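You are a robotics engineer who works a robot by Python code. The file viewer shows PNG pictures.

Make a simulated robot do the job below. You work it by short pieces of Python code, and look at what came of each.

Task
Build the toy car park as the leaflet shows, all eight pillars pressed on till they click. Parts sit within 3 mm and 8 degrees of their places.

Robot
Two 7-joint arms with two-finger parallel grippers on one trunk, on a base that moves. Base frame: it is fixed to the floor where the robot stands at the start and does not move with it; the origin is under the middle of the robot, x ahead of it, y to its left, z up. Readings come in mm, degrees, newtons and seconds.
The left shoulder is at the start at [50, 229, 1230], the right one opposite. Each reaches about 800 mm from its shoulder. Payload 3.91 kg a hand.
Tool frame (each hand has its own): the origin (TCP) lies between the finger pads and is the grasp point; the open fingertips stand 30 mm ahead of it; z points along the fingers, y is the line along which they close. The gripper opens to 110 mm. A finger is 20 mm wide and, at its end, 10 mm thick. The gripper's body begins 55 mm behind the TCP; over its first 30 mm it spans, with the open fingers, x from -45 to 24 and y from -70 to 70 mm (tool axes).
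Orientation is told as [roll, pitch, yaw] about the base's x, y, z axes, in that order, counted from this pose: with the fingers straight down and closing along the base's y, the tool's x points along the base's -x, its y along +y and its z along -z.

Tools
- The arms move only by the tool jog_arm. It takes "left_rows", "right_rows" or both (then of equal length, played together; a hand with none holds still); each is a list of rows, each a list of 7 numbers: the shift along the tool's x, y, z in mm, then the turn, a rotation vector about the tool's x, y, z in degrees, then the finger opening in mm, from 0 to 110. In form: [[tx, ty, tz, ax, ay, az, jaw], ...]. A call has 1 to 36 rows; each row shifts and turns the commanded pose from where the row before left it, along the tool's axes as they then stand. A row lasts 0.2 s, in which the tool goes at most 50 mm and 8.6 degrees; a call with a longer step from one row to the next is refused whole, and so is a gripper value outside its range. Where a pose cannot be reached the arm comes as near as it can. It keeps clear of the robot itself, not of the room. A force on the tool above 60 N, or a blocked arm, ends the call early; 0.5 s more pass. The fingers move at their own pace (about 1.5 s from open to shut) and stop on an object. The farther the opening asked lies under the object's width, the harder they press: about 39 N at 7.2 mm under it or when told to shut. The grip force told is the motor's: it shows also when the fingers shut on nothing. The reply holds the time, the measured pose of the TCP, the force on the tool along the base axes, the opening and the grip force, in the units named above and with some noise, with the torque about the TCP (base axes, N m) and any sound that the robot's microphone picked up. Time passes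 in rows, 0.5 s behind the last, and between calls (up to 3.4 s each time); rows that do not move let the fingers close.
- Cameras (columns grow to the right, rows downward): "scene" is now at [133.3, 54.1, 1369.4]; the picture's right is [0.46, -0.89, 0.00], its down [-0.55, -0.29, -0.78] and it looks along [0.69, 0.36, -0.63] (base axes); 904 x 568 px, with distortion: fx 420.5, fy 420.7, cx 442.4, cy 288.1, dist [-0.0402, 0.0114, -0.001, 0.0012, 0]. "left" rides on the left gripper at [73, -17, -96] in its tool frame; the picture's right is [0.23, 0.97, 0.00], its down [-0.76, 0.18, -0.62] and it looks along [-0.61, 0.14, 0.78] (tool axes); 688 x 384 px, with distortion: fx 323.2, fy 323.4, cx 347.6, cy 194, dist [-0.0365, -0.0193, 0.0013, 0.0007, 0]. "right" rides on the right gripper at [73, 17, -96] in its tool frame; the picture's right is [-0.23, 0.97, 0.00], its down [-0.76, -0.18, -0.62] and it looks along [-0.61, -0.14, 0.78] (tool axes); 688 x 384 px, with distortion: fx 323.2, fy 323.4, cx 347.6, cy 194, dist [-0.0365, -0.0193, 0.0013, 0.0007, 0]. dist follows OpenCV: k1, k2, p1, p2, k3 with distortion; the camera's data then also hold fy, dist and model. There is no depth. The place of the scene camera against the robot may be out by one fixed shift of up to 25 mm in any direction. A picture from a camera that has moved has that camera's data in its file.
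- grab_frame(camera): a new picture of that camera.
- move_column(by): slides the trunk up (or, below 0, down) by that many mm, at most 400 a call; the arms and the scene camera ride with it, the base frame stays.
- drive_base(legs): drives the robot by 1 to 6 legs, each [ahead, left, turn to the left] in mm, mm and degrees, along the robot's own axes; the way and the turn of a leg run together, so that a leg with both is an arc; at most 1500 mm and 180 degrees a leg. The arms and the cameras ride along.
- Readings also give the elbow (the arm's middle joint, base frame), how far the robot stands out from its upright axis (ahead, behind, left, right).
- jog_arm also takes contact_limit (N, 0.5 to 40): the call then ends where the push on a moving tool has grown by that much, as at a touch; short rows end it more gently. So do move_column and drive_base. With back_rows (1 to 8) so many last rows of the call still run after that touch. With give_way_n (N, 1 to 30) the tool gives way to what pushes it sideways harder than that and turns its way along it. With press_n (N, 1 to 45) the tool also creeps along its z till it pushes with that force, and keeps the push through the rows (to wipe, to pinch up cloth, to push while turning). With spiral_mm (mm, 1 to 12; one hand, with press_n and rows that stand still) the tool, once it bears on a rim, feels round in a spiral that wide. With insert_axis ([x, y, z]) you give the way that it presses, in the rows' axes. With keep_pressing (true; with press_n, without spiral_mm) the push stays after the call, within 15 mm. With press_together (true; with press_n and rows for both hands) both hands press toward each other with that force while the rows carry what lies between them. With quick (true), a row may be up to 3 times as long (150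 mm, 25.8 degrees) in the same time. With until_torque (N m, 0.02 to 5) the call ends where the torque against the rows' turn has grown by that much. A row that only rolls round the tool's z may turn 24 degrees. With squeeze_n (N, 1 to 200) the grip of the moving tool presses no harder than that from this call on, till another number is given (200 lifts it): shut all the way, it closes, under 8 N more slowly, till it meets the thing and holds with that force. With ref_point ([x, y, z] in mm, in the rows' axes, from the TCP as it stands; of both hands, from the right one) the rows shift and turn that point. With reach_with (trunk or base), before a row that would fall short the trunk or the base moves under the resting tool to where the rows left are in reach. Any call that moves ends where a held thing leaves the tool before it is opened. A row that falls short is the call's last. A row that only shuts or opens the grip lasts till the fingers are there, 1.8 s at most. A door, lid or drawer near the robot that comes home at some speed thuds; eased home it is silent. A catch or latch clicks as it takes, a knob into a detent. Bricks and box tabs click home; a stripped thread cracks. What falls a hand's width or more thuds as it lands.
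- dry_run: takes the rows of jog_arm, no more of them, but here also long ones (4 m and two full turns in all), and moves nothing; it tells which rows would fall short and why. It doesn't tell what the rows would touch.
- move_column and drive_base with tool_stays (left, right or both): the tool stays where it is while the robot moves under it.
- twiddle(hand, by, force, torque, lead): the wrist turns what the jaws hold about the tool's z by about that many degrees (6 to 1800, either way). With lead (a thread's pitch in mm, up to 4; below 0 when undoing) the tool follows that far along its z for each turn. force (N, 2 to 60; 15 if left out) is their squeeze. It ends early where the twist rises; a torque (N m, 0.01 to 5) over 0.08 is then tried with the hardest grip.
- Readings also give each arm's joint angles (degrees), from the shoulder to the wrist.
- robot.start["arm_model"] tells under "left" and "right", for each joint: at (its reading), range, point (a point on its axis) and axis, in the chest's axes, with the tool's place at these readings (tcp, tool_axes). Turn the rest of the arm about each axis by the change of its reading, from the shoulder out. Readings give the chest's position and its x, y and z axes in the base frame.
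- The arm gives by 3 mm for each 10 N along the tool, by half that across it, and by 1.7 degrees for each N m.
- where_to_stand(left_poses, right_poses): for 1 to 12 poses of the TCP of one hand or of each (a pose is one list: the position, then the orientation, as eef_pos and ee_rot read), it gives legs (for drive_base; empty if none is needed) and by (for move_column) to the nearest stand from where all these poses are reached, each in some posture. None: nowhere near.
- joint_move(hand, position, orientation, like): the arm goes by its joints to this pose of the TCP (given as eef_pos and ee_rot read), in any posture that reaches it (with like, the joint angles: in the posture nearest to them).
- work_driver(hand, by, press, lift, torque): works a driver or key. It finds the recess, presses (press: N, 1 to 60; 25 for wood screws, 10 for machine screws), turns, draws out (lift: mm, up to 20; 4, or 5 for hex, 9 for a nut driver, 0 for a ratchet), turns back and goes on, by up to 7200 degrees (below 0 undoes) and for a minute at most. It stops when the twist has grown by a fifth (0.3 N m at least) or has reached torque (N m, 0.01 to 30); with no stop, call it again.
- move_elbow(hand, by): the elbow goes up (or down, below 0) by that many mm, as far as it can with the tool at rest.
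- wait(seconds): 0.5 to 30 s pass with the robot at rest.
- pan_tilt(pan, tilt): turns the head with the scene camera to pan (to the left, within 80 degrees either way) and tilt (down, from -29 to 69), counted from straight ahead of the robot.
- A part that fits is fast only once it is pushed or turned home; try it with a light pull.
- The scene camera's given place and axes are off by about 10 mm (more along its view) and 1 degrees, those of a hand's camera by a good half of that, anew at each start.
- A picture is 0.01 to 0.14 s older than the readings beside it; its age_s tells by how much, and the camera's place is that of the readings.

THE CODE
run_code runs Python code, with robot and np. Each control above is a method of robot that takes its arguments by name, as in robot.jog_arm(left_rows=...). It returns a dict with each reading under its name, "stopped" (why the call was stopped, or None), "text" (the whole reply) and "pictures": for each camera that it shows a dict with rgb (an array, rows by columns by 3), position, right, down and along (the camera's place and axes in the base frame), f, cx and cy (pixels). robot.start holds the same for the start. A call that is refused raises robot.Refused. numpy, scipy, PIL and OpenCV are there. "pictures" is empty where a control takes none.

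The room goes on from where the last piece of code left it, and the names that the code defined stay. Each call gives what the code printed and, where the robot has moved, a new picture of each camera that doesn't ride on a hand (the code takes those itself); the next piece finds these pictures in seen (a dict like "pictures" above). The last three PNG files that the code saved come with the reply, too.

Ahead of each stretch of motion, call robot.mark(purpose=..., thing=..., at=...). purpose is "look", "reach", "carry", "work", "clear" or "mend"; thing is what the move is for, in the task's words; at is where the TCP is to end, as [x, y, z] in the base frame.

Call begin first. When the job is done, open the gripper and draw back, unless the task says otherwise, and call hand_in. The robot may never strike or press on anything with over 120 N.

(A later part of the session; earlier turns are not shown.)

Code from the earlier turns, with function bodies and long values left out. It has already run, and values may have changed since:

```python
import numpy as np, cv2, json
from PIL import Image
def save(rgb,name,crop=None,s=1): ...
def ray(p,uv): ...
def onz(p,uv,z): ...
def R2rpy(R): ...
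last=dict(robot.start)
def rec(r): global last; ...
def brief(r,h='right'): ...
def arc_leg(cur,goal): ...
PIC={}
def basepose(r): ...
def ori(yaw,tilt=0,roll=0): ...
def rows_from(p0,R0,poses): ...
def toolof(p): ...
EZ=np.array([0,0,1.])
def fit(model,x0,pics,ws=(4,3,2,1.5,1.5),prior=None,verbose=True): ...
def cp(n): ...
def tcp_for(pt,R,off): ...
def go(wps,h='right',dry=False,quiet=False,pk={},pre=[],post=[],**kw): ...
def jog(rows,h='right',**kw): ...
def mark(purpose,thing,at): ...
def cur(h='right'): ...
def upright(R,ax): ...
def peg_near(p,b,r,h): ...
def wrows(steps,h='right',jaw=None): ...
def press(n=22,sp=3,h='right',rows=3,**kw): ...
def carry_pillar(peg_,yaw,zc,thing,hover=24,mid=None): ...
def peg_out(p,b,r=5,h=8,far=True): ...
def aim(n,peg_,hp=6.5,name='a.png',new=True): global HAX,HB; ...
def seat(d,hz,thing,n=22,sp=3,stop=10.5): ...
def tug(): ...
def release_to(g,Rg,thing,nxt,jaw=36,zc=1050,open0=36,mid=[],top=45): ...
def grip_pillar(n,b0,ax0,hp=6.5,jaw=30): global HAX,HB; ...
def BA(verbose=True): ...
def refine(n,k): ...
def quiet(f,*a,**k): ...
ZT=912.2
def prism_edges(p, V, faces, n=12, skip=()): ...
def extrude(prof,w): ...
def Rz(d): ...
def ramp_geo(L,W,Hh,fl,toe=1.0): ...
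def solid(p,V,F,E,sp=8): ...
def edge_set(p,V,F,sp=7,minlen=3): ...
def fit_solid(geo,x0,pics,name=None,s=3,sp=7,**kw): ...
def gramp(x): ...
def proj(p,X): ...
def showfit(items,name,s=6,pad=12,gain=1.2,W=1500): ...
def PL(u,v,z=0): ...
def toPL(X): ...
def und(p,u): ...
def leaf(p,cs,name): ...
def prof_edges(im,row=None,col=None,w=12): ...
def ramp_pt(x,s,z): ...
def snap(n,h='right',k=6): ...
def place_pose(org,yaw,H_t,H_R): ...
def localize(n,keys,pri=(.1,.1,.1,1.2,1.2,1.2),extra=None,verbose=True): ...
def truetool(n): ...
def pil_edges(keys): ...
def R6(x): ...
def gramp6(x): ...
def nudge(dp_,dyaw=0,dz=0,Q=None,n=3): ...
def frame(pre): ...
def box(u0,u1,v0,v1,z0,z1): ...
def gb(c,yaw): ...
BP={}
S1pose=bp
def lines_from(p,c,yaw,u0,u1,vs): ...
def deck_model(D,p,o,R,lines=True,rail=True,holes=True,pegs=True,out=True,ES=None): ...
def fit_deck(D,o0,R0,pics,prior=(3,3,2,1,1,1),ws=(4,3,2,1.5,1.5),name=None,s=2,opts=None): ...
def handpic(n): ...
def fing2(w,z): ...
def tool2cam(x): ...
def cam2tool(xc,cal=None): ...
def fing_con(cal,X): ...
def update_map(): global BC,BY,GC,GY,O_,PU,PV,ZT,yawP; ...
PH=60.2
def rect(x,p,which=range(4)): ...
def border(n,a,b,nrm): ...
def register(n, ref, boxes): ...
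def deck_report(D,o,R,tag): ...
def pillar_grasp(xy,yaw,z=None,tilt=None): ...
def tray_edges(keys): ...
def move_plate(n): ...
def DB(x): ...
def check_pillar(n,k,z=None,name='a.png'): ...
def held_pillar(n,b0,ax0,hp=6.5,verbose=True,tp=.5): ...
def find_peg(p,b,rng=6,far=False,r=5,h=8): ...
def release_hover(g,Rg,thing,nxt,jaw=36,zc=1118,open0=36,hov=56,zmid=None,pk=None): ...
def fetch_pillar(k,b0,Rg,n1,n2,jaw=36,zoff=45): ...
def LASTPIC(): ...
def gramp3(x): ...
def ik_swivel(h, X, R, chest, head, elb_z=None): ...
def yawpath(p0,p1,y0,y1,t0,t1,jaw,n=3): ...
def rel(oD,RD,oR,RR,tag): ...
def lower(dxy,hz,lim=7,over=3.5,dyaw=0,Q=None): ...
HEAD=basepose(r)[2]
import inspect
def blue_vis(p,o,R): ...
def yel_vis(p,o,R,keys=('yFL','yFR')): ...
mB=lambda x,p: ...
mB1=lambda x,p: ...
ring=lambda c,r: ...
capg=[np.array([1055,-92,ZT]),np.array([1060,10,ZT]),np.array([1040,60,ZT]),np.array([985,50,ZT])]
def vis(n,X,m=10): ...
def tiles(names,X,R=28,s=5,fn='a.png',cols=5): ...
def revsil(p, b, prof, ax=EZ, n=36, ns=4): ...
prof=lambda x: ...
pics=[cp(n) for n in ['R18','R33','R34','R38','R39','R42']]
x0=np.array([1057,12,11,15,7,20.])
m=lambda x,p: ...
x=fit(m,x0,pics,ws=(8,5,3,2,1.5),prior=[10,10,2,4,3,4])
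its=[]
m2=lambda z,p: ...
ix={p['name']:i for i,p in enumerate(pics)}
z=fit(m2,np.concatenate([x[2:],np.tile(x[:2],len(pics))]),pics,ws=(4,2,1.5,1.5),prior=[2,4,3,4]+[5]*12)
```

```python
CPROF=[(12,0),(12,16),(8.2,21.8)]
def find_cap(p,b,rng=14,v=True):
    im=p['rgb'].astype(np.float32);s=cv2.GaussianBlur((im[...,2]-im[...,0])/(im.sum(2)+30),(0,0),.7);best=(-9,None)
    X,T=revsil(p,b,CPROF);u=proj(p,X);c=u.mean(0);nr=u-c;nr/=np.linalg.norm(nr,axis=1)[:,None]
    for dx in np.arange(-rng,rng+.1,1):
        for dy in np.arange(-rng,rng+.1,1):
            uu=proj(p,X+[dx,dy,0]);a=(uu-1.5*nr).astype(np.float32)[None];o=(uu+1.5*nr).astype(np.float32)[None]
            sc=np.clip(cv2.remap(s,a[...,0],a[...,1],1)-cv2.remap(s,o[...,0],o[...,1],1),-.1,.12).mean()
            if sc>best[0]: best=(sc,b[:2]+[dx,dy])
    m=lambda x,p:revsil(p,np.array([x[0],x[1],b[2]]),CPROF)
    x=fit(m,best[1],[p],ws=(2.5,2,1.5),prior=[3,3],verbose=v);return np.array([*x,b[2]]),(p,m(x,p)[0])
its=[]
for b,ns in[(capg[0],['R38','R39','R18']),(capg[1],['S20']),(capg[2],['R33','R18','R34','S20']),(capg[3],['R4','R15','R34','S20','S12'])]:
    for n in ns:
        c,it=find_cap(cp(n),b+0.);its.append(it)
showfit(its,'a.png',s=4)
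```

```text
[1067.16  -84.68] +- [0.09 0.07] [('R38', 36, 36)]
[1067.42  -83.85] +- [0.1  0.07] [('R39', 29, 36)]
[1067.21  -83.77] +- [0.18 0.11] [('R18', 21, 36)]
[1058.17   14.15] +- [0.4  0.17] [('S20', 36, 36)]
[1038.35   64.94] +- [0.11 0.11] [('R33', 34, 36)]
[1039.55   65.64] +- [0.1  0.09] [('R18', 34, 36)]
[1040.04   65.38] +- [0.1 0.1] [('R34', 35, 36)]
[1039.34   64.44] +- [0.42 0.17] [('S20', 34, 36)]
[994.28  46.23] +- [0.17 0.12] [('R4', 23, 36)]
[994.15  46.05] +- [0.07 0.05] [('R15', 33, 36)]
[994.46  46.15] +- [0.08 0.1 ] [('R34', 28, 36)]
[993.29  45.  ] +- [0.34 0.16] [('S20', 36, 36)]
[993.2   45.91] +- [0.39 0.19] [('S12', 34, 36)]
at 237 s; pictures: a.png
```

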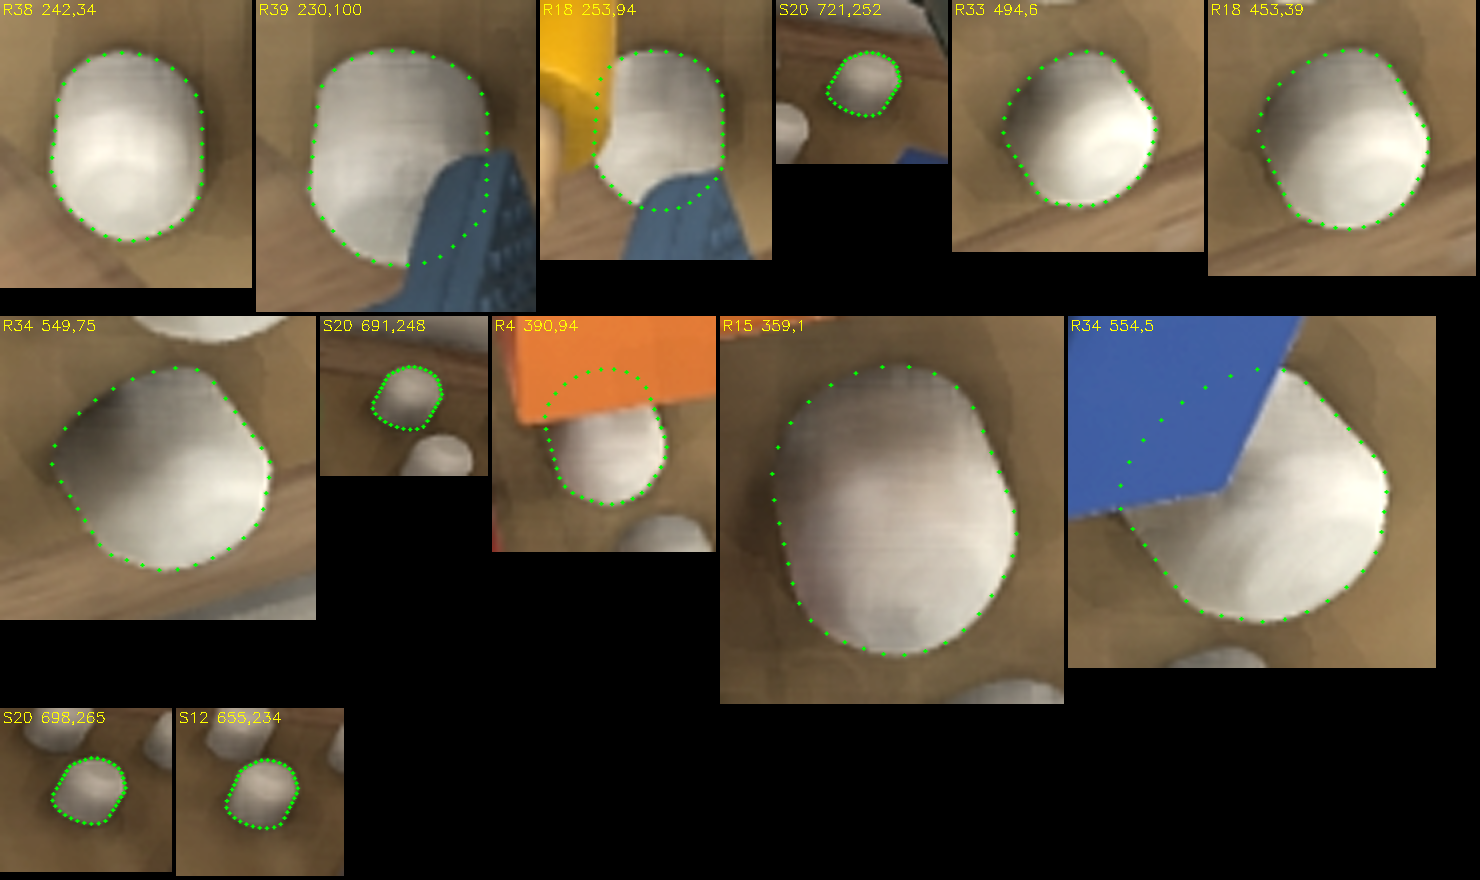

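```python
CAP={'c1':np.array([1067.3,-84.1,ZT]),'c2':np.array([1058.4,15.2,ZT]),'c3':np.array([1039.4,65.3,ZT]),'c4':np.array([994.2,46.1,ZT])}
tiles(['R4','R5','R6','R12','R15','R20','R21','R23','R24','R42','R46','S12','S16','S20','R8'],np.array([956,-7,ZT+22]),R=60,s=2.5)
tiles(['R4','R5','R6','R12','R15','R20','R21','R23','R24','R42','R46','S12','S16','S20','R8'],np.array([980,125,ZT+30]),R=75,s=2,fn='b.png')
tiles(['R1','R3','R46','R47','R22','R23','R25','S2','S3','S4','S6','S12','S13','S16','S9'],np.array([700,-52,ZT+24]),R=60,s=2.5,fn='c.png')
```

```text
at 237 s; pictures: a.png, b.png, c.png
```

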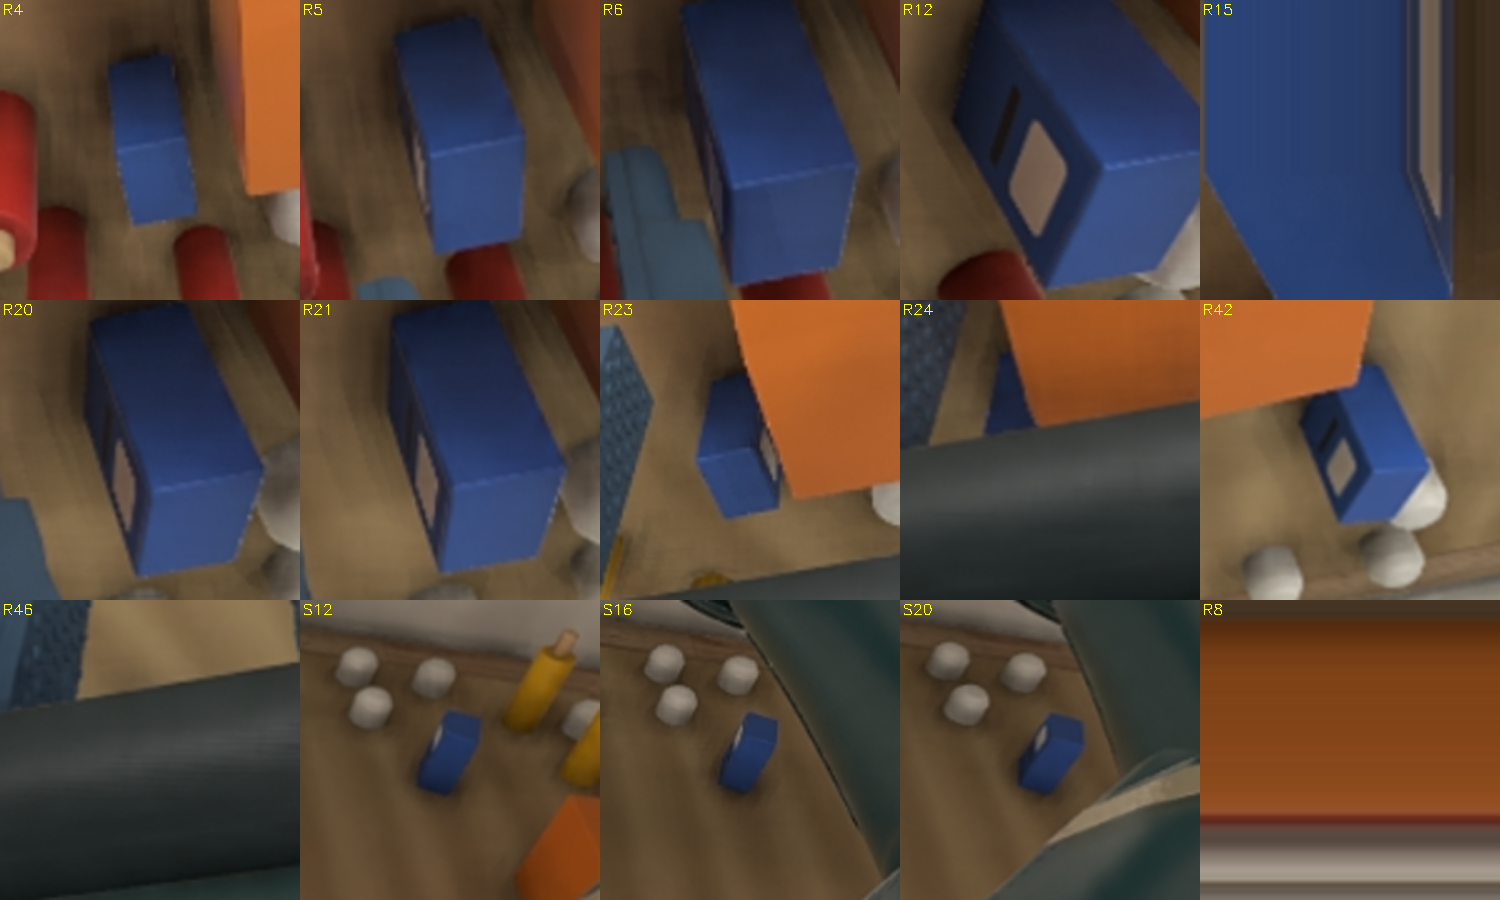

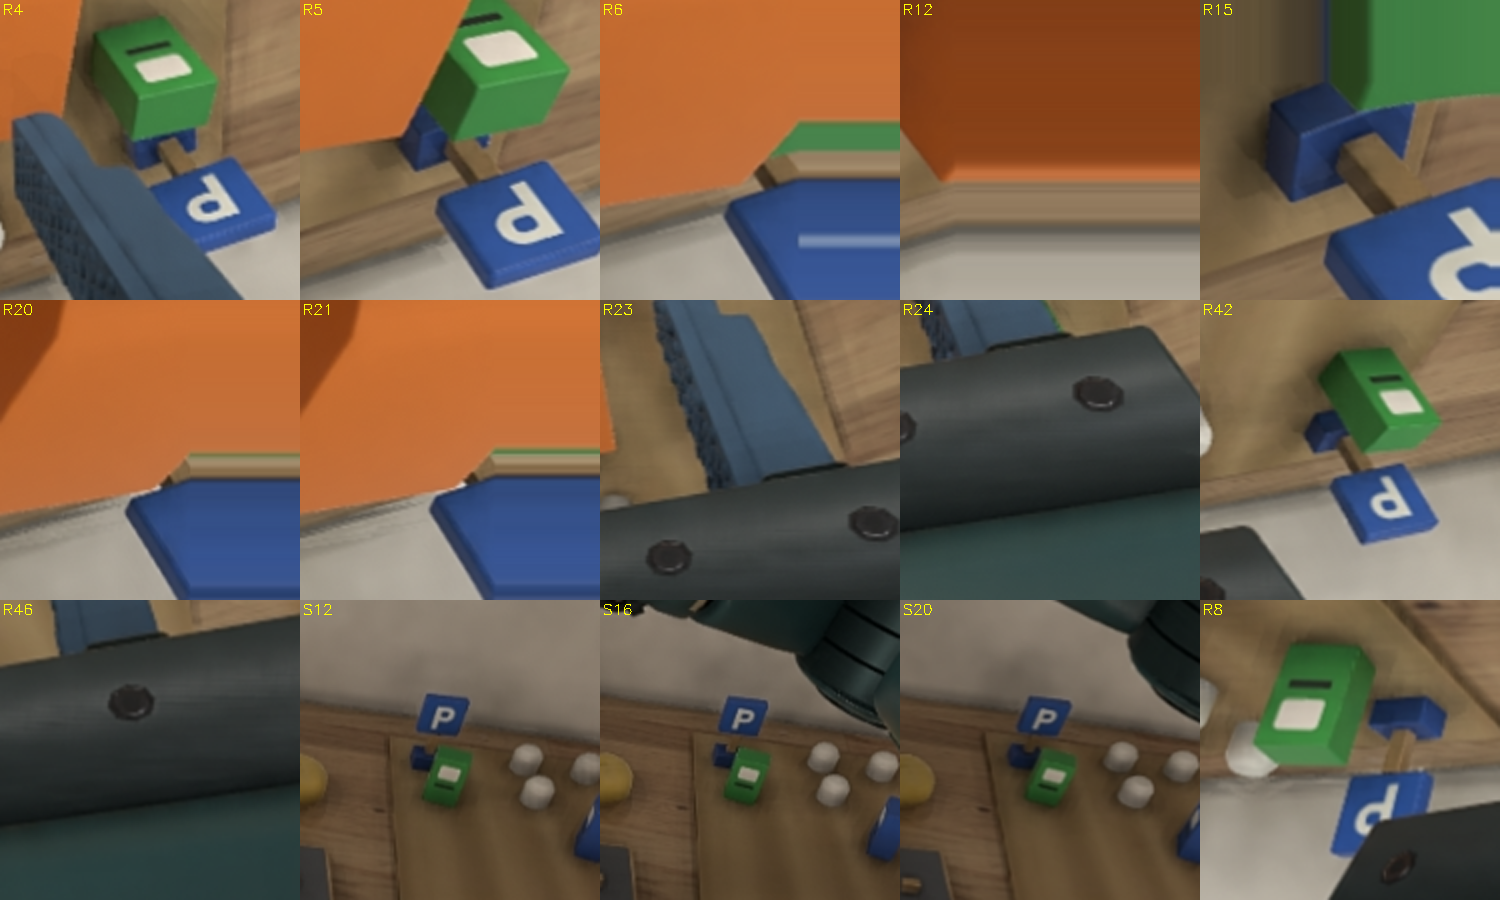

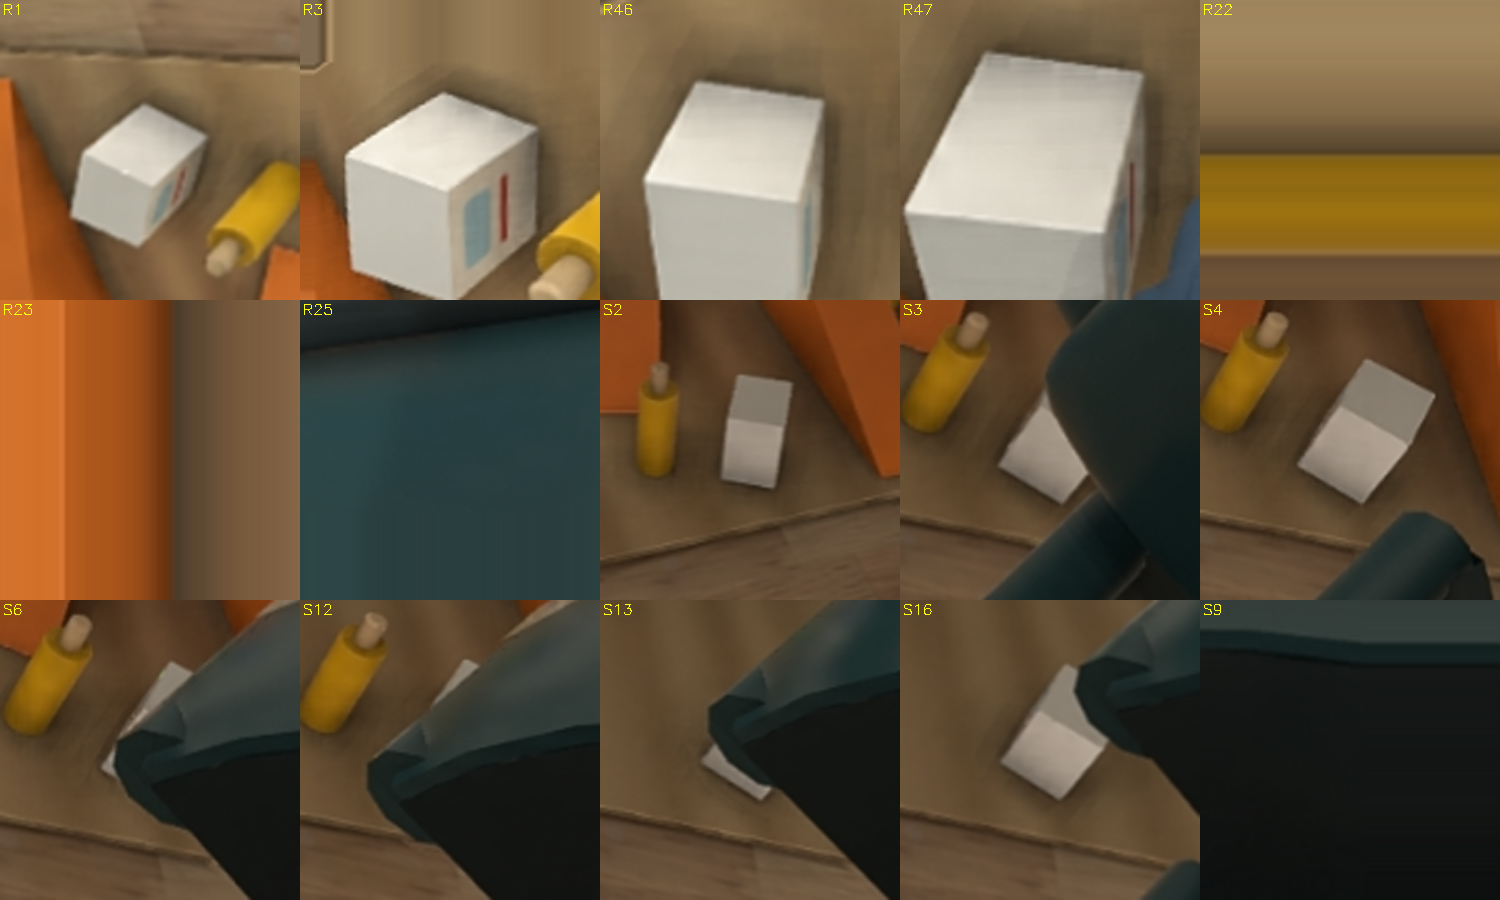

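```python
def bx(x,z0=None):
    V,F=box(-x[3]/2,x[3]/2,-x[4]/2,x[4]/2,0,x[5]);return V@Rz(x[2]).T+[x[0],x[1],ZT if z0 is None else z0],F
def tile_pt(n,X,R,s,i,x,y,cols=5):
    u=proj(cp(n),X)[0];W=int(2*R*s);return (u[0]+((x-(i%cols)*W+.5)/s-R),u[1]+((y-(i//cols)*W+.5)/s-R))
def T3(obs):
    A=np.zeros((3,3));b=np.zeros(3)
    for n,uv in obs:
        p=cp(n);d=np.array(ray(p,uv)).ravel();d=d/np.linalg.norm(d);M=np.eye(3)-np.outer(d,d);A+=M;b+=M@p['position']
    return np.linalg.solve(A,b)
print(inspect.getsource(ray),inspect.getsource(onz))
Xb=np.array([956,-7,ZT+22]);f=lambda n,i,x,y:(n,tile_pt(n,Xb,60,2.5,i,x,y))
print('blue near right top',T3([f('R4',0,118,150),f('R12',3,1103,167),f('R20',5,150,490),f('R23',7,697,460),f('R42',9,1373,475)]))
print('blue near left top',T3([f('R4',0,186,138),f('R20',5,263,467),f('R23',7,760,445),f('R42',9,1430,467)]))
print('blue far right top',T3([f('R4',0,133,225),f('R12',3,1047,287),f('R20',5,140,576),f('R23',7,725,518),f('R42',9,1342,523)]))
Xg=np.array([980,125,ZT+30]);f=lambda n,i,x,y:(n,tile_pt(n,Xg,75,2,i,x,y))
print('green near right top',T3([f('R4',0,139,101),f('R42',9,1380,430),f('R8',14,1254,745)]))
print('green near left top',T3([f('R4',0,217,78),f('R42',9,1441,422),f('R8',14,1340,737)]))
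print('sign top right',T3([f('R5',1,490,288),f('R42',9,1364,543),f('S12',11,468,700),f('R8',14,1332,852)]))
print('sign top left',T3([f('R4',0,275,228),f('R42',9,1437,530),f('S12',11,425,694)]))
print('sign plate bottom right',T3([f('R5',1,440,200),f('R42',9,1335,480),f('S12',11,458,736),f('R8',14,1350,777)]))
Xw=np.array([700,-52,ZT+24]);f=lambda n,i,x,y:(n,tile_pt(n,Xw,60,2.5,i,x,y))
print('booth near right top',T3([f('R1',0,84,153),f('R3',1,346,156),f('R46',2,645,178),f('R47',3,905,210),f('S4',9,1407,445)]))
print('booth near left top',T3([f('R1',0,153,188),f('R3',1,447,192),f('R46',2,800,203),f('R47',3,1103,233),f('S4',9,1342,407)]))
print('booth far left top',T3([f('R1',0,138,246),f('R3',1,454,299),f('S4',9,1367,359)]))
```

```text
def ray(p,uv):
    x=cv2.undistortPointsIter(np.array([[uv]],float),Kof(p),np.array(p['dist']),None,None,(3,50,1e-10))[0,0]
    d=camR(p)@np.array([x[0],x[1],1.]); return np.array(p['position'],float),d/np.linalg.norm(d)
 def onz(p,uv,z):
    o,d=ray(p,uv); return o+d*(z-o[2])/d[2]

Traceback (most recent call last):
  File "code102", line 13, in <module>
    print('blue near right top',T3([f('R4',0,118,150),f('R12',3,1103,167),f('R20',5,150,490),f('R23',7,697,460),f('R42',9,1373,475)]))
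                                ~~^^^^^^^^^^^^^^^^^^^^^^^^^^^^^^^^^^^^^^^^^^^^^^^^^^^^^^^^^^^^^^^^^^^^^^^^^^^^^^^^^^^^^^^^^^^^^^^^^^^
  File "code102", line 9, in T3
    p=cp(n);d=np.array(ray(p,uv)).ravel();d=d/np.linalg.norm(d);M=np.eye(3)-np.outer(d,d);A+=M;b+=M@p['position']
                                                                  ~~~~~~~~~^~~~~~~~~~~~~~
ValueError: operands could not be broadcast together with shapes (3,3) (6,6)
at 237 s; pictures: none, as the robot has not moved
```

```python
def T3(obs):
    A=np.zeros((3,3));b=np.zeros(3)
    for n,uv in obs:
        o,d=ray(cp(n),uv);M=np.eye(3)-np.outer(d,d);A+=M;b+=M@o
    return np.linalg.solve(A,b)
Xb=np.array([956,-7,ZT+22]);f=lambda n,i,x,y:(n,tile_pt(n,Xb,60,2.5,i,x,y))
print('blue near right top',T3([f('R4',0,118,150),f('R12',3,1103,167),f('R20',5,150,490),f('R23',7,697,460),f('R42',9,1373,475)]))
print('blue near left top',T3([f('R4',0,186,138),f('R20',5,263,467),f('R23',7,760,445),f('R42',9,1430,467)]))
print('blue far right top',T3([f('R4',0,133,225),f('R12',3,1047,287),f('R20',5,140,576),f('R23',7,725,518),f('R42',9,1342,523)]))
Xg=np.array([980,125,ZT+30]);f=lambda n,i,x,y:(n,tile_pt(n,Xg,75,2,i,x,y))
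print('green near right top',T3([f('R4',0,139,101),f('R42',9,1380,430),f('R8',14,1254,745)]))
print('green near left top',T3([f('R4',0,217,78),f('R42',9,1441,422),f('R8',14,1340,737)]))
print('sign top right',T3([f('R5',1,490,288),f('R42',9,1364,543),f('S12',11,468,700),f('R8',14,1332,852)]))
print('sign top left',T3([f('R4',0,275,228),f('R42',9,1437,530),f('S12',11,425,694)]))
print('sign plate bottom right',T3([f('R5',1,440,200),f('R42',9,1335,480),f('S12',11,458,736),f('R8',14,1350,777)]))
Xw=np.array([700,-52,ZT+24]);f=lambda n,i,x,y:(n,tile_pt(n,Xw,60,2.5,i,x,y))
print('booth near right top',T3([f('R1',0,84,153),f('R3',1,346,156),f('R46',2,645,178),f('R47',3,905,210),f('S4',9,1407,445)]))
print('booth near left top',T3([f('R1',0,153,188),f('R3',1,447,192),f('R46',2,800,203),f('R47',3,1103,233),f('S4',9,1342,407)]))
print('booth far left top',T3([f('R1',0,138,246),f('R3',1,454,299),f('S4',9,1367,359)]))
```

```text
blue near right top [938.2 -17.6 962.2]
blue near left top [937.4   2.5 960.2]
blue far right top [963.8 -14.7 962.9]
green near right top [945.2 102.  960.7]
green near left top [939.7 131.8 957.9]
sign top right [998.  125.8 987.7]
sign top left [986.9 160.3 987.6]
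sign plate bottom right [994.2 124.3 953.5]
booth near right top [693.8 -67.9 964.7]
booth near left top [700.3 -37.9 963.6]
booth far left top [736.9 -43.3 964.5]
at 237 s; pictures: none, as the robot has not moved
```

```python
xbp=fit_solid(bx,[950.5,-6,96,20,26,46],[cp(n) for n in ['R4','R5','R12','R20','R42','S20']],'a.png',s=3,sp=3,ws=(6,4,3,2,1.5),prior=[5,5,6,4,4,4])
xgp=fit_solid(bx,[952,119,8,20,26,46],[cp(n) for n in ['R4','R42','R8','S12','S20']],'b.png',s=4,sp=3,ws=(6,4,3,2,1.5),prior=[5,5,6,4,4,4])
xwb=fit_solid(bx,[715,-56,-100,30,38,48],[cp(n) for n in ['R1','R3','R46','R47','S2','S4']],'c.png',s=3,sp=3,ws=(6,4,3,2,1.5),prior=[5,5,6,4,4,4])
```

```text
[950.88  -6.28  96.52  19.53  27.62  46.07] +- [0.06 0.04 0.12 0.04 0.09 0.06] [('R4', 58, 64), ('R5', 62, 87), ('R12', 50, 87), ('R20', 61, 87), ('R42', 66, 87), ('S20', 46, 87)]
[949.65 116.97   9.4   19.28  27.51  46.06] +- [0.06 0.04 0.22 0.12 0.08 0.07] [('R4', 74, 87), ('R42', 84, 87), ('R8', 74, 87), ('S12', 79, 87), ('S20', 63, 87)]
[715.51 -55.92 -99.27  31.97  39.38  49.68] +- [0.05 0.03 0.07 0.04 0.08 0.07] [('R1', 107, 114), ('R3', 113, 114), ('R46', 91, 114), ('R47', 75, 114), ('S2', 114, 114), ('S4', 97, 114)]
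at 237 s; pictures: a.png, b.png, c.png
```

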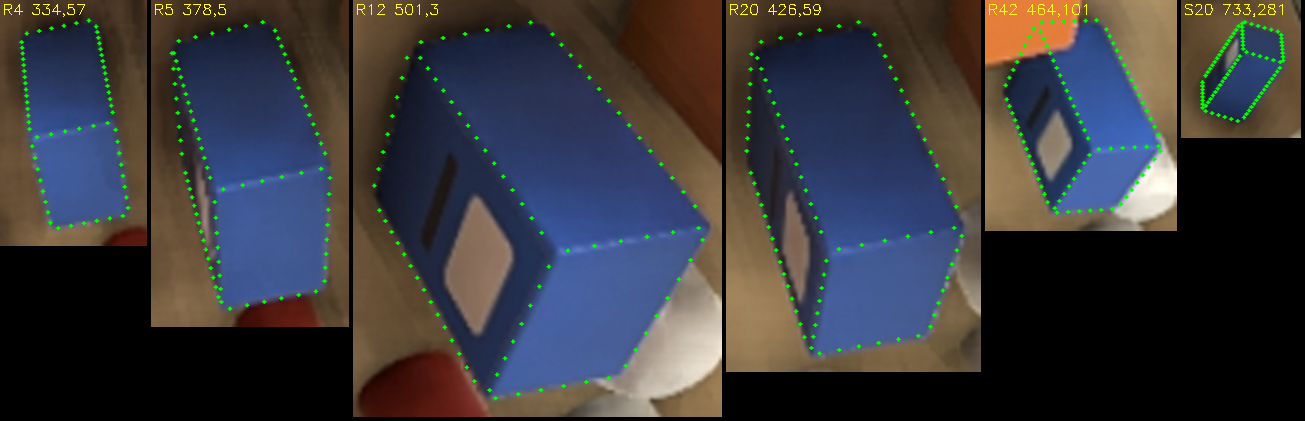

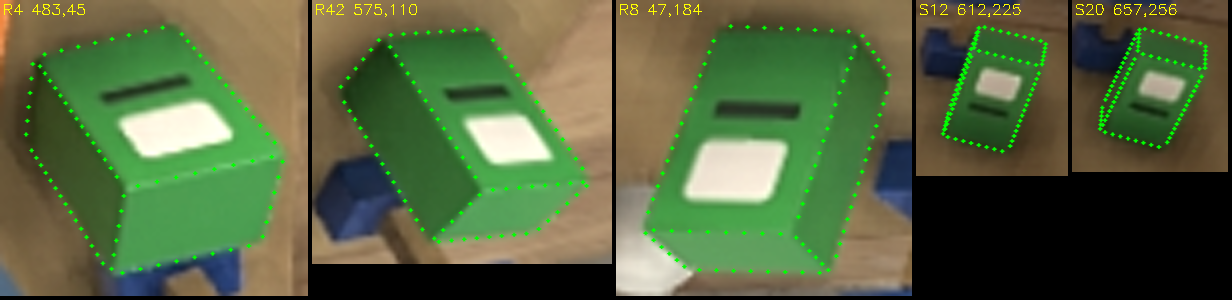

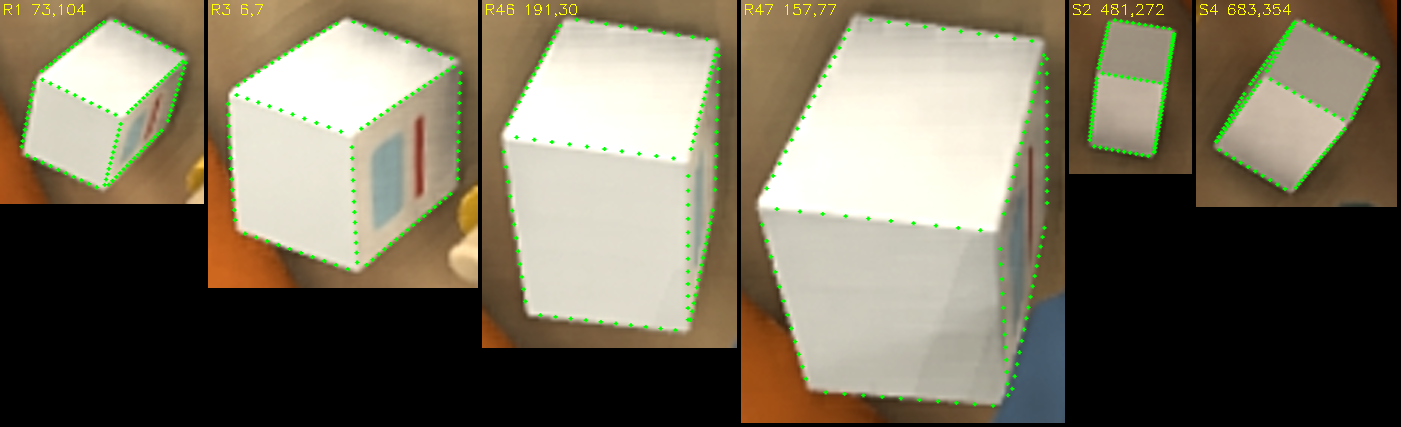

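```python
t,Rt=cur();mark('clear','green deck',t+[0,0,48])
jog([[0,0,0,0,0,0,26]])
go([(t+[0,0,48],Rt,32)],pk=dict(v=25,acc=8))
snap('R62');snap('S21','scene')
save(PIC['R62']['rgb'],'a.png',None,1.6)
print(arc_leg(basepose(last),S1pose), HEAD)
print([l for l in last['text'].split('\n') if l.startswith(('stands','head','robot x'))])
```

```text
t 238.6 stop None | pos [710.9, 373.8, 1091.4] rot [-0.1, 0.0, -63.5] F [-0.5, -0.6, -0.2] T [0.02, -0.05, -0.02] w 26.2 g 0.1 q [72.5, 61.5, -64.7, 82.3, -99.5, 98.6, -29.2] elb [676.5, 76.2, 1239.2]
  cam-tool [ 710.4  373.8 1091.3] [ -0.1  -0.  -63.5]
t 240.6 stop None | pos [710.2, 373.1, 1136.4] rot [-0.2, 0.0, -63.5] F [0.2, -0.2, 0.5] T [0.02, 0.01, 0.01] w 32.4 g 0.1 q [77.4, 60.8, -63.0, 81.6, -98.5, 104.9, -29.2] elb [675.9, 82.7, 1253.6]
  cam-tool [ 709.9  373.6 1136.8] [ -0.1   0.  -63.5] rows 5 err [-0.4 -0.1 -2.5] [ 0. -0.  0.]
[-74.75572828231947, -66.22579256294047, 0.23940351169248686] 68.92423228350428
['robot x, y, heading: [137.8, 59.0, 68.8]', 'stands out: [585.0, 295.0, 508.0, 556.0]', 'head pan, tilt: [-34.9, 42.0]']
at 241 s; pictures: scene, a.png
```

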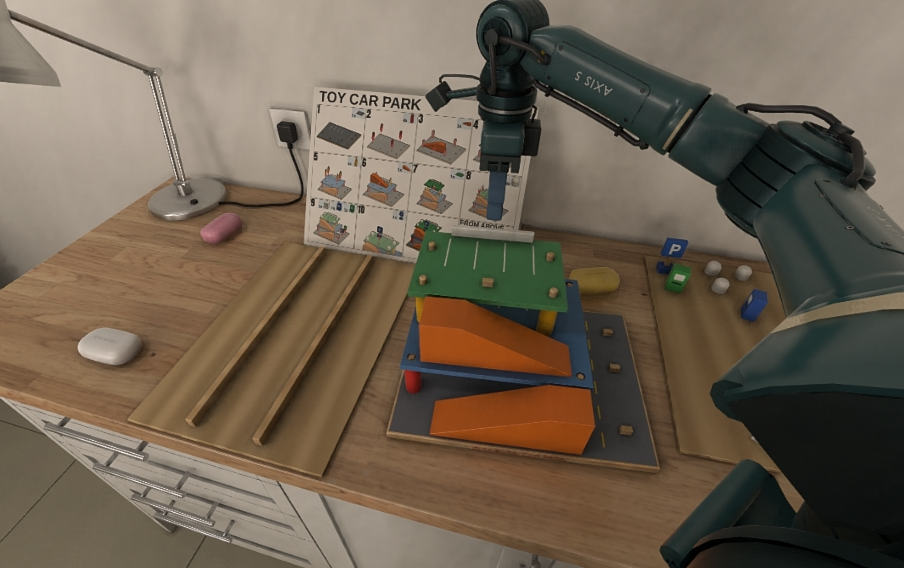

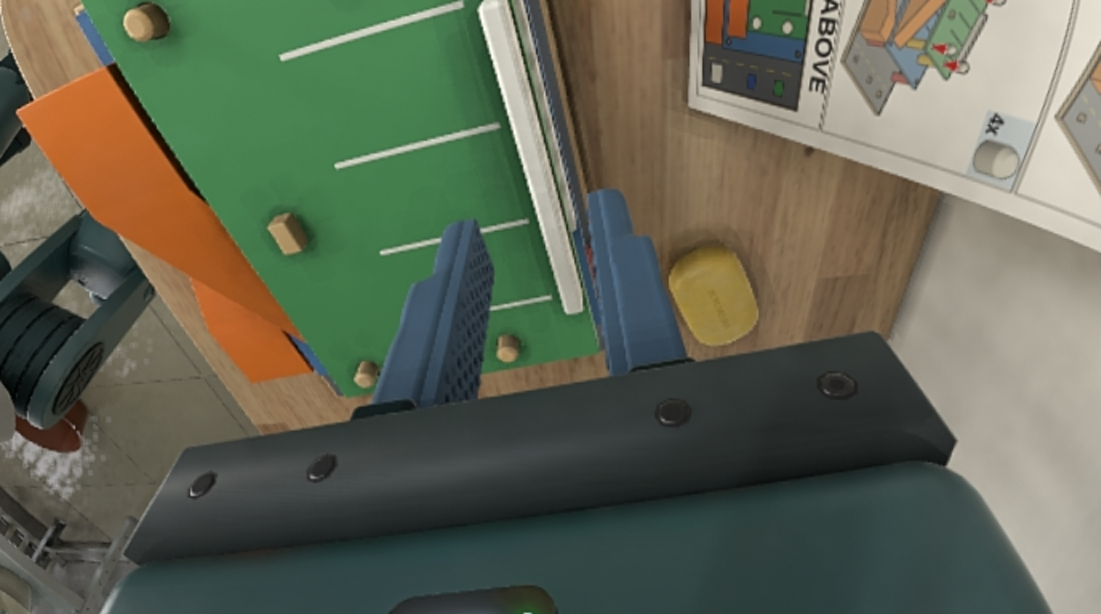

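```python
leg=arc_leg(basepose(last),S1pose)
mark('reach','white cap',CAP['c4']+[0,0,35])
r=rec(robot.drive_base(legs=[leg]));brief(r,'right');bp=basepose(r);HEAD=bp[2];print(bp,S1pose,HEAD)
snap('S22','scene');snap('R63')
def capgrasp(b,yaw,tilt,hz=10.0,zt=27.0):
    R=ori(yaw,tilt);return tcp_for(b+[0,0,hz],R,[0,0,zt]),R
for k,yaw,tl in [('c4',10,10),('c4',10,15),('c3',20,18),('c3',20,22),('c2',10,22),('c1',0,22),('c1',0,25)]:
    g,Rg=capgrasp(CAP[k],yaw,tl);print(k,yaw,tl,g)
    t,Rt=cur();r=robot.dry_run(right_rows=rows_from(t,Rt,[((t+g)/2+[0,0,60],ori(yaw/2-32,tl/2),36),(g+[0,0,60],Rg,36),(g,Rg,36)]));print(r['text'][:400])
```

```text
t 242.4 stop None | pos [743.8, 284.0, 1136.1] rot [-0.2, 0.0, -63.2] F [0.1, 0.0, 0.4] T [-0.03, 0.04, 0.0] w 32.4 g 0.0 q [77.4, 60.8, -63.0, 81.6, -98.5, 104.9, -29.2] elb [713.7, -4.4, 1252.7]
[176.1, -32.2, 69.25619278005551] [177.1, -32.6, 69.15828965288988] 69.25619278005551
c4 10 10 [989.6  45.3 952. ]
every row is in reach
c4 10 15 [987.3  44.9 951.5]
every row is in reach
c3 20 18 [1031.6   62.4  951.1]
every row is in reach
c3 20 22 [1029.9   61.8  950.5]
every row is in reach
c2 10 22 [1048.4   13.4  950.5]
every row is in reach
c1 0 22 [1057.2  -84.1  950.5]
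every row is in reach
c1 0 25 [1055.9  -84.1  949.9]
every row is in reach
at 242 s; pictures: scene
```

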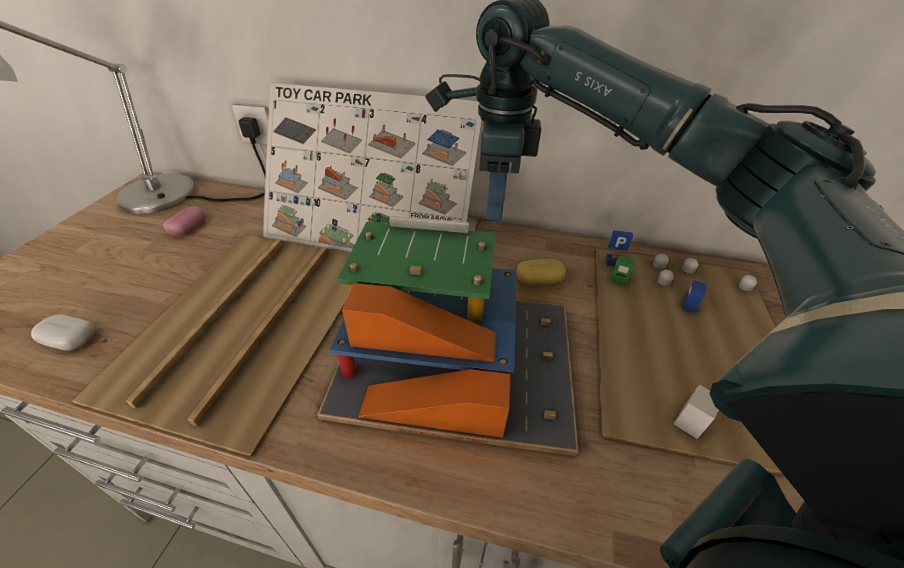

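```python
GP={k:DB(BP[k])+[0,0,PH+8] for k in ['yBL','yBR','yFL','yFR']};print(GP)
for k in CAP: print(k,find_cap(cp('S22'),CAP[k],5,False)[0]-CAP[k])
t,Rt=cur()
for c,yaw,tl,k,y2 in [('c4',10,15,'yBL',55),('c3',20,20,'yBR',45),('c2',10,20,'yFL',55),('c1',0,22,'yFR',45)]:
    g,Rg=capgrasp(CAP[c],yaw,tl);q,Rq=capgrasp(GP[k],y2,tl)
    w=[((t+g)/2+[0,0,60],ori(yaw/2-32,tl/2),36),(g+[0,0,60],Rg,36),(g,Rg,36),(g+[0,0,120],Rg,36),((g+q)/2+[0,0,130],ori((yaw+y2)/2,tl),36),(q+[0,0,40],Rq,36),(q,Rq,36)]
    print(c,k,robot.dry_run(right_rows=rows_from(t,Rt,w))['text'][:400])
```

```text
{'yBL': array([ 640.2,  432. , 1060.2]), 'yBR': array([ 714.5,  283.2, 1060.2]), 'yFL': array([ 573.9,  398.8, 1060.2]), 'yFR': array([ 647.9,  250.5, 1060.2])}
c1 [-0.7 -0.1  0. ]
c2 [-0.6 -0.2  0. ]
c3 [-0.7 -0.2  0. ]
c4 [-0.9 -0.2  0. ]
c4 yBL every row is in reach
c3 yBR every row is in reach
c2 yFL every row is in reach
c1 yFR every row is in reach
at 242 s; pictures: scene
```

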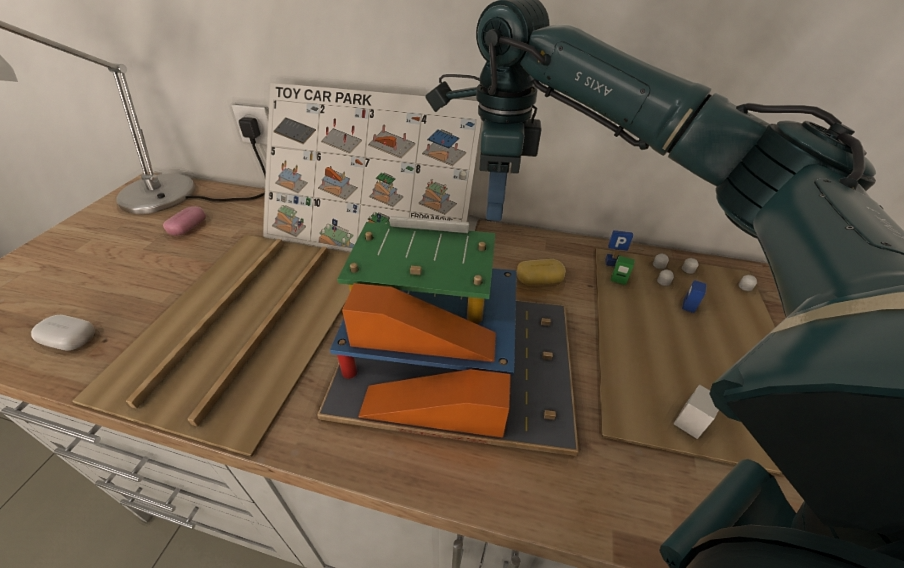

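```python
TILT=15;YAW=10
g,Rg=capgrasp(CAP['c4'],YAW,TILT);t,Rt=cur()
mark('reach','white cap',g)
w=[(np.array([865,160,1105.]),ori(-25,8),38),(g+[-18,14,82],Rg,38),(g+[0,0,34],Rg,38)]
r=go(w,pk=dict(v=46,blend=40,vend=7))
snap('R64')
c,it=find_cap(cp('R64'),CAP['c4'],6);print(c-CAP['c4'])
save(PIC['R64']['rgb'],'a.png',None,1.6);showfit([it],'b.png',s=5)
```

```text
t 245.9 stop None | pos [987.3, 42.7, 985.6] rot [-0.2, -15.1, 9.8] F [-1.1, 0.0, 0.0] T [0.0, 0.02, 0.01] w 38.4 g 0.1 q [54.2, 85.1, -73.7, 58.7, -91.3, 59.3, -144.9] elb [710.8, -138.6, 1259.2]
  cam-tool [987.2  43.7 985.3] [ -0.1 -15.1   9.9] rows 16 err [-0.1 -1.2 -0.2] [-0.1 -0.1 -0.2]
[993.98  46.17] +- [0.07 0.05] [('R64', 36, 36)]
[-0.2  0.1  0. ]
at 246 s; pictures: scene, a.png, b.png
```

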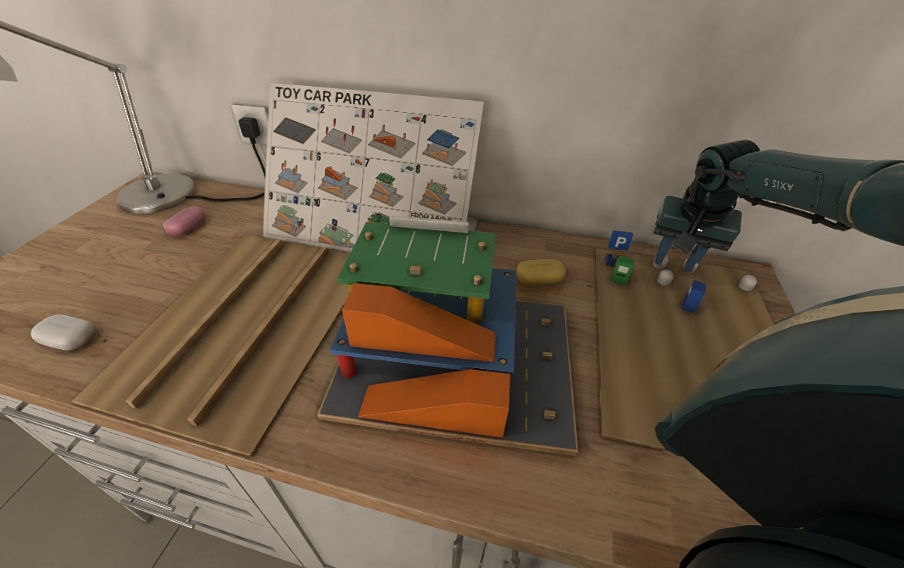

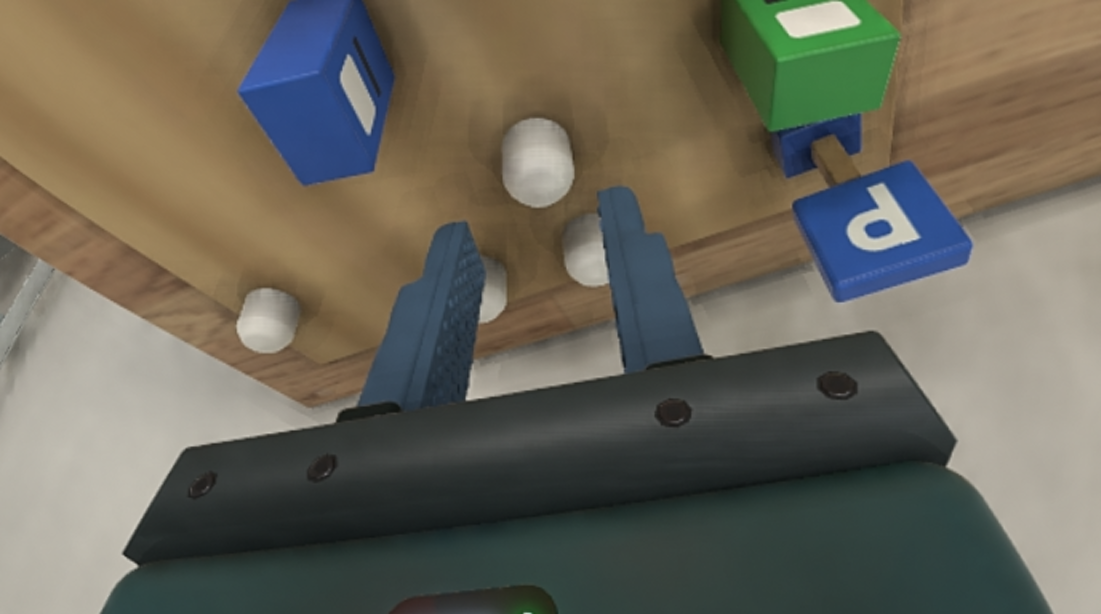

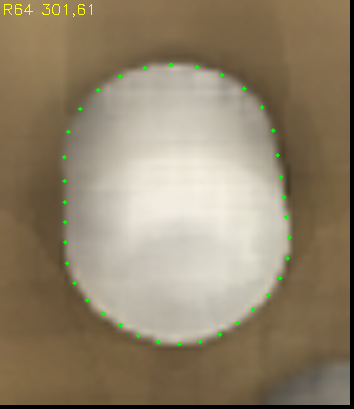

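```python
g,Rg=capgrasp(c,YAW,TILT,hz=9.0)
r=go([(g,Rg,38)],pk=dict(v=16,acc=7,vend=4),post=[0])
snap('R65')
ph=cp('R65');t,Rt=toolof(PIC['R65'])
m=lambda x,p:revsil(p,np.array([x[0],x[1],ZT]),CPROF)
x=fit(m,c[:2],[ph],ws=(3,2,1.5),prior=[3,3]);showfit([(ph,m(x,ph)[0])],'a.png',s=6,pad=30)
print(Rt.T@(np.array([*x,ZT])-t),Rt.T@EZ)
```

```text
t 247.7 stop None | pos [986.2, 45.4, 948.9] rot [0.2, -14.9, 10.0] F [0.5, -0.1, -0.2] T [0.01, 0.0, 0.0] w 22.3 g 39.5 q [50.8, 81.8, -75.0, 54.7, -88.7, 54.8, -146.5] elb [711.7, -126.2, 1244.0]
  cam-tool [986.5  45.  949.5] [  0.2 -14.9  10.1] rows 6 err [-0.6  0.  -1. ] [0.1 0.1 0.1]
[993.13  46.11] +- [0.08 0.06] [('R65', 28, 36)]
[ 2.3 -0.1 34.7] [-0.3  0.  -1. ]
at 248 s; pictures: scene, a.png
```

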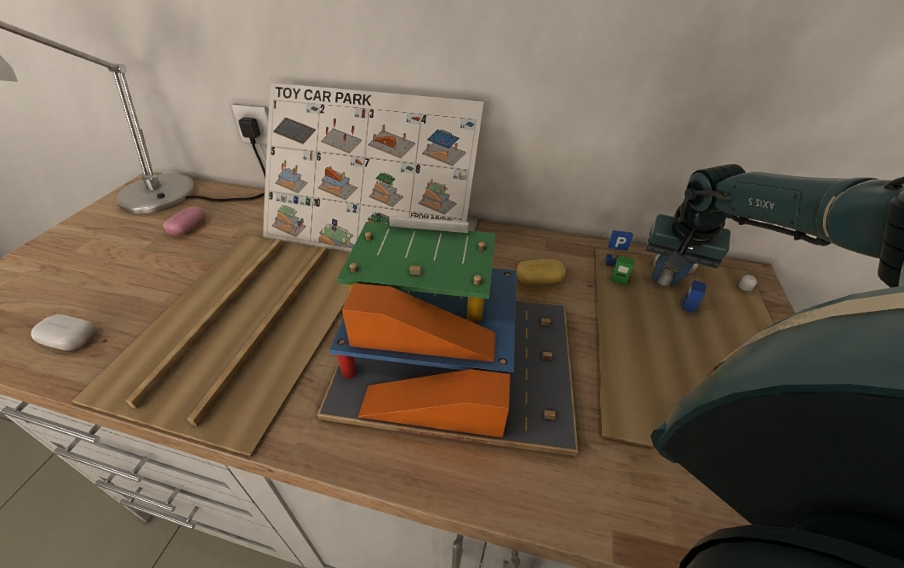

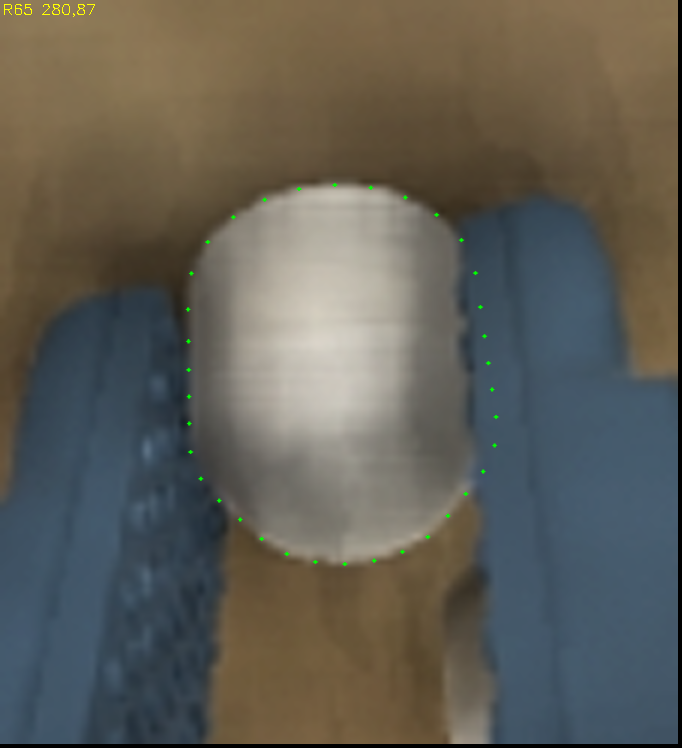

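```python
HB=Rt.T@(np.array([*x,ZT])-t);HA=Rt.T@EZ
def cap_carry(k,y2,hov=20):
    t,Rt=cur();y1=R2rpy(Rt)[2];Rq=Rz(y2-y1)@Rt;q=tcp_for(GP[k],Rq,HB);mark('carry','white cap',q)
    d=t-q;d[2]=0;L=np.linalg.norm(d);d/=L
    w=[(t+[0,0,85]-d*6,Rt,0),(np.array([*(q+d*L*.55)[:2],1138]),Rz((y2-y1)*.5)@Rt,0),(q+d*35+[0,0,50],Rq,0),(q+[0,0,hov],Rq,0)]
    return go(w,pk=dict(v=46,blend=36,vend=6)),q
def cap_meas(n,k):
    ph=cp(n);t,Rt=toolof(PIC[n]);hp=handpic(n)
    m=lambda x,p:revsil(p,HB+[x[0],x[1],0],CPROF,HA)
    x=fit(m,[0,0],[hp],ws=(2,1.5),prior=[1,1]);hb=HB+[x[0],x[1],0]
    b,it=find_peg(ph,GP[k]);foot=t+Rt@hb
    showfit([(hp,m(x,hp)[0]),it],'a.png',s=6,pad=25);save(PIC[n]['rgb'],'b.png',None,1.6)
    with np.printoptions(precision=2): print('in hand',hb,'peg',b,'vs map',b-GP[k],'need',b-foot,'axis',Rt@HA)
    return b-foot
r,q=cap_carry('yBL',55)
snap('R66');d=cap_meas('R66','yBL')
```

```text
t 251.8 stop None | pos [637.3, 427.2, 1115.4] rot [0.1, -14.8, 54.8] F [0.6, -0.4, -0.1] T [-0.02, 0.01, 0.01] w 22.3 g 38.8 q [79.0, 39.8, -68.8, 78.5, -112.6, 92.2, -131.2] elb [670.7, 99.4, 1241.8]
  cam-tool [ 636.9  427.7 1115.8] [  0.1 -14.8  54.9] rows 19 err [0.5 1.2 1.5] [-0.1  0.  -0.1]
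[ 0.08 -0.06] +- [0.07 0.08] [('R66', 21, 36)]
[639.31 431.07] +- [0.07 0.09] [('R66', 27, 32)]
in hand [ 2.38 -0.2  34.68] peg [ 639.31  431.07 1060.2 ] vs map [-0.91 -0.9   0.  ] need [ -1.44  -1.94 -21.43] axis [0. 0. 1.]
at 252 s; pictures: scene, a.png, b.png
```

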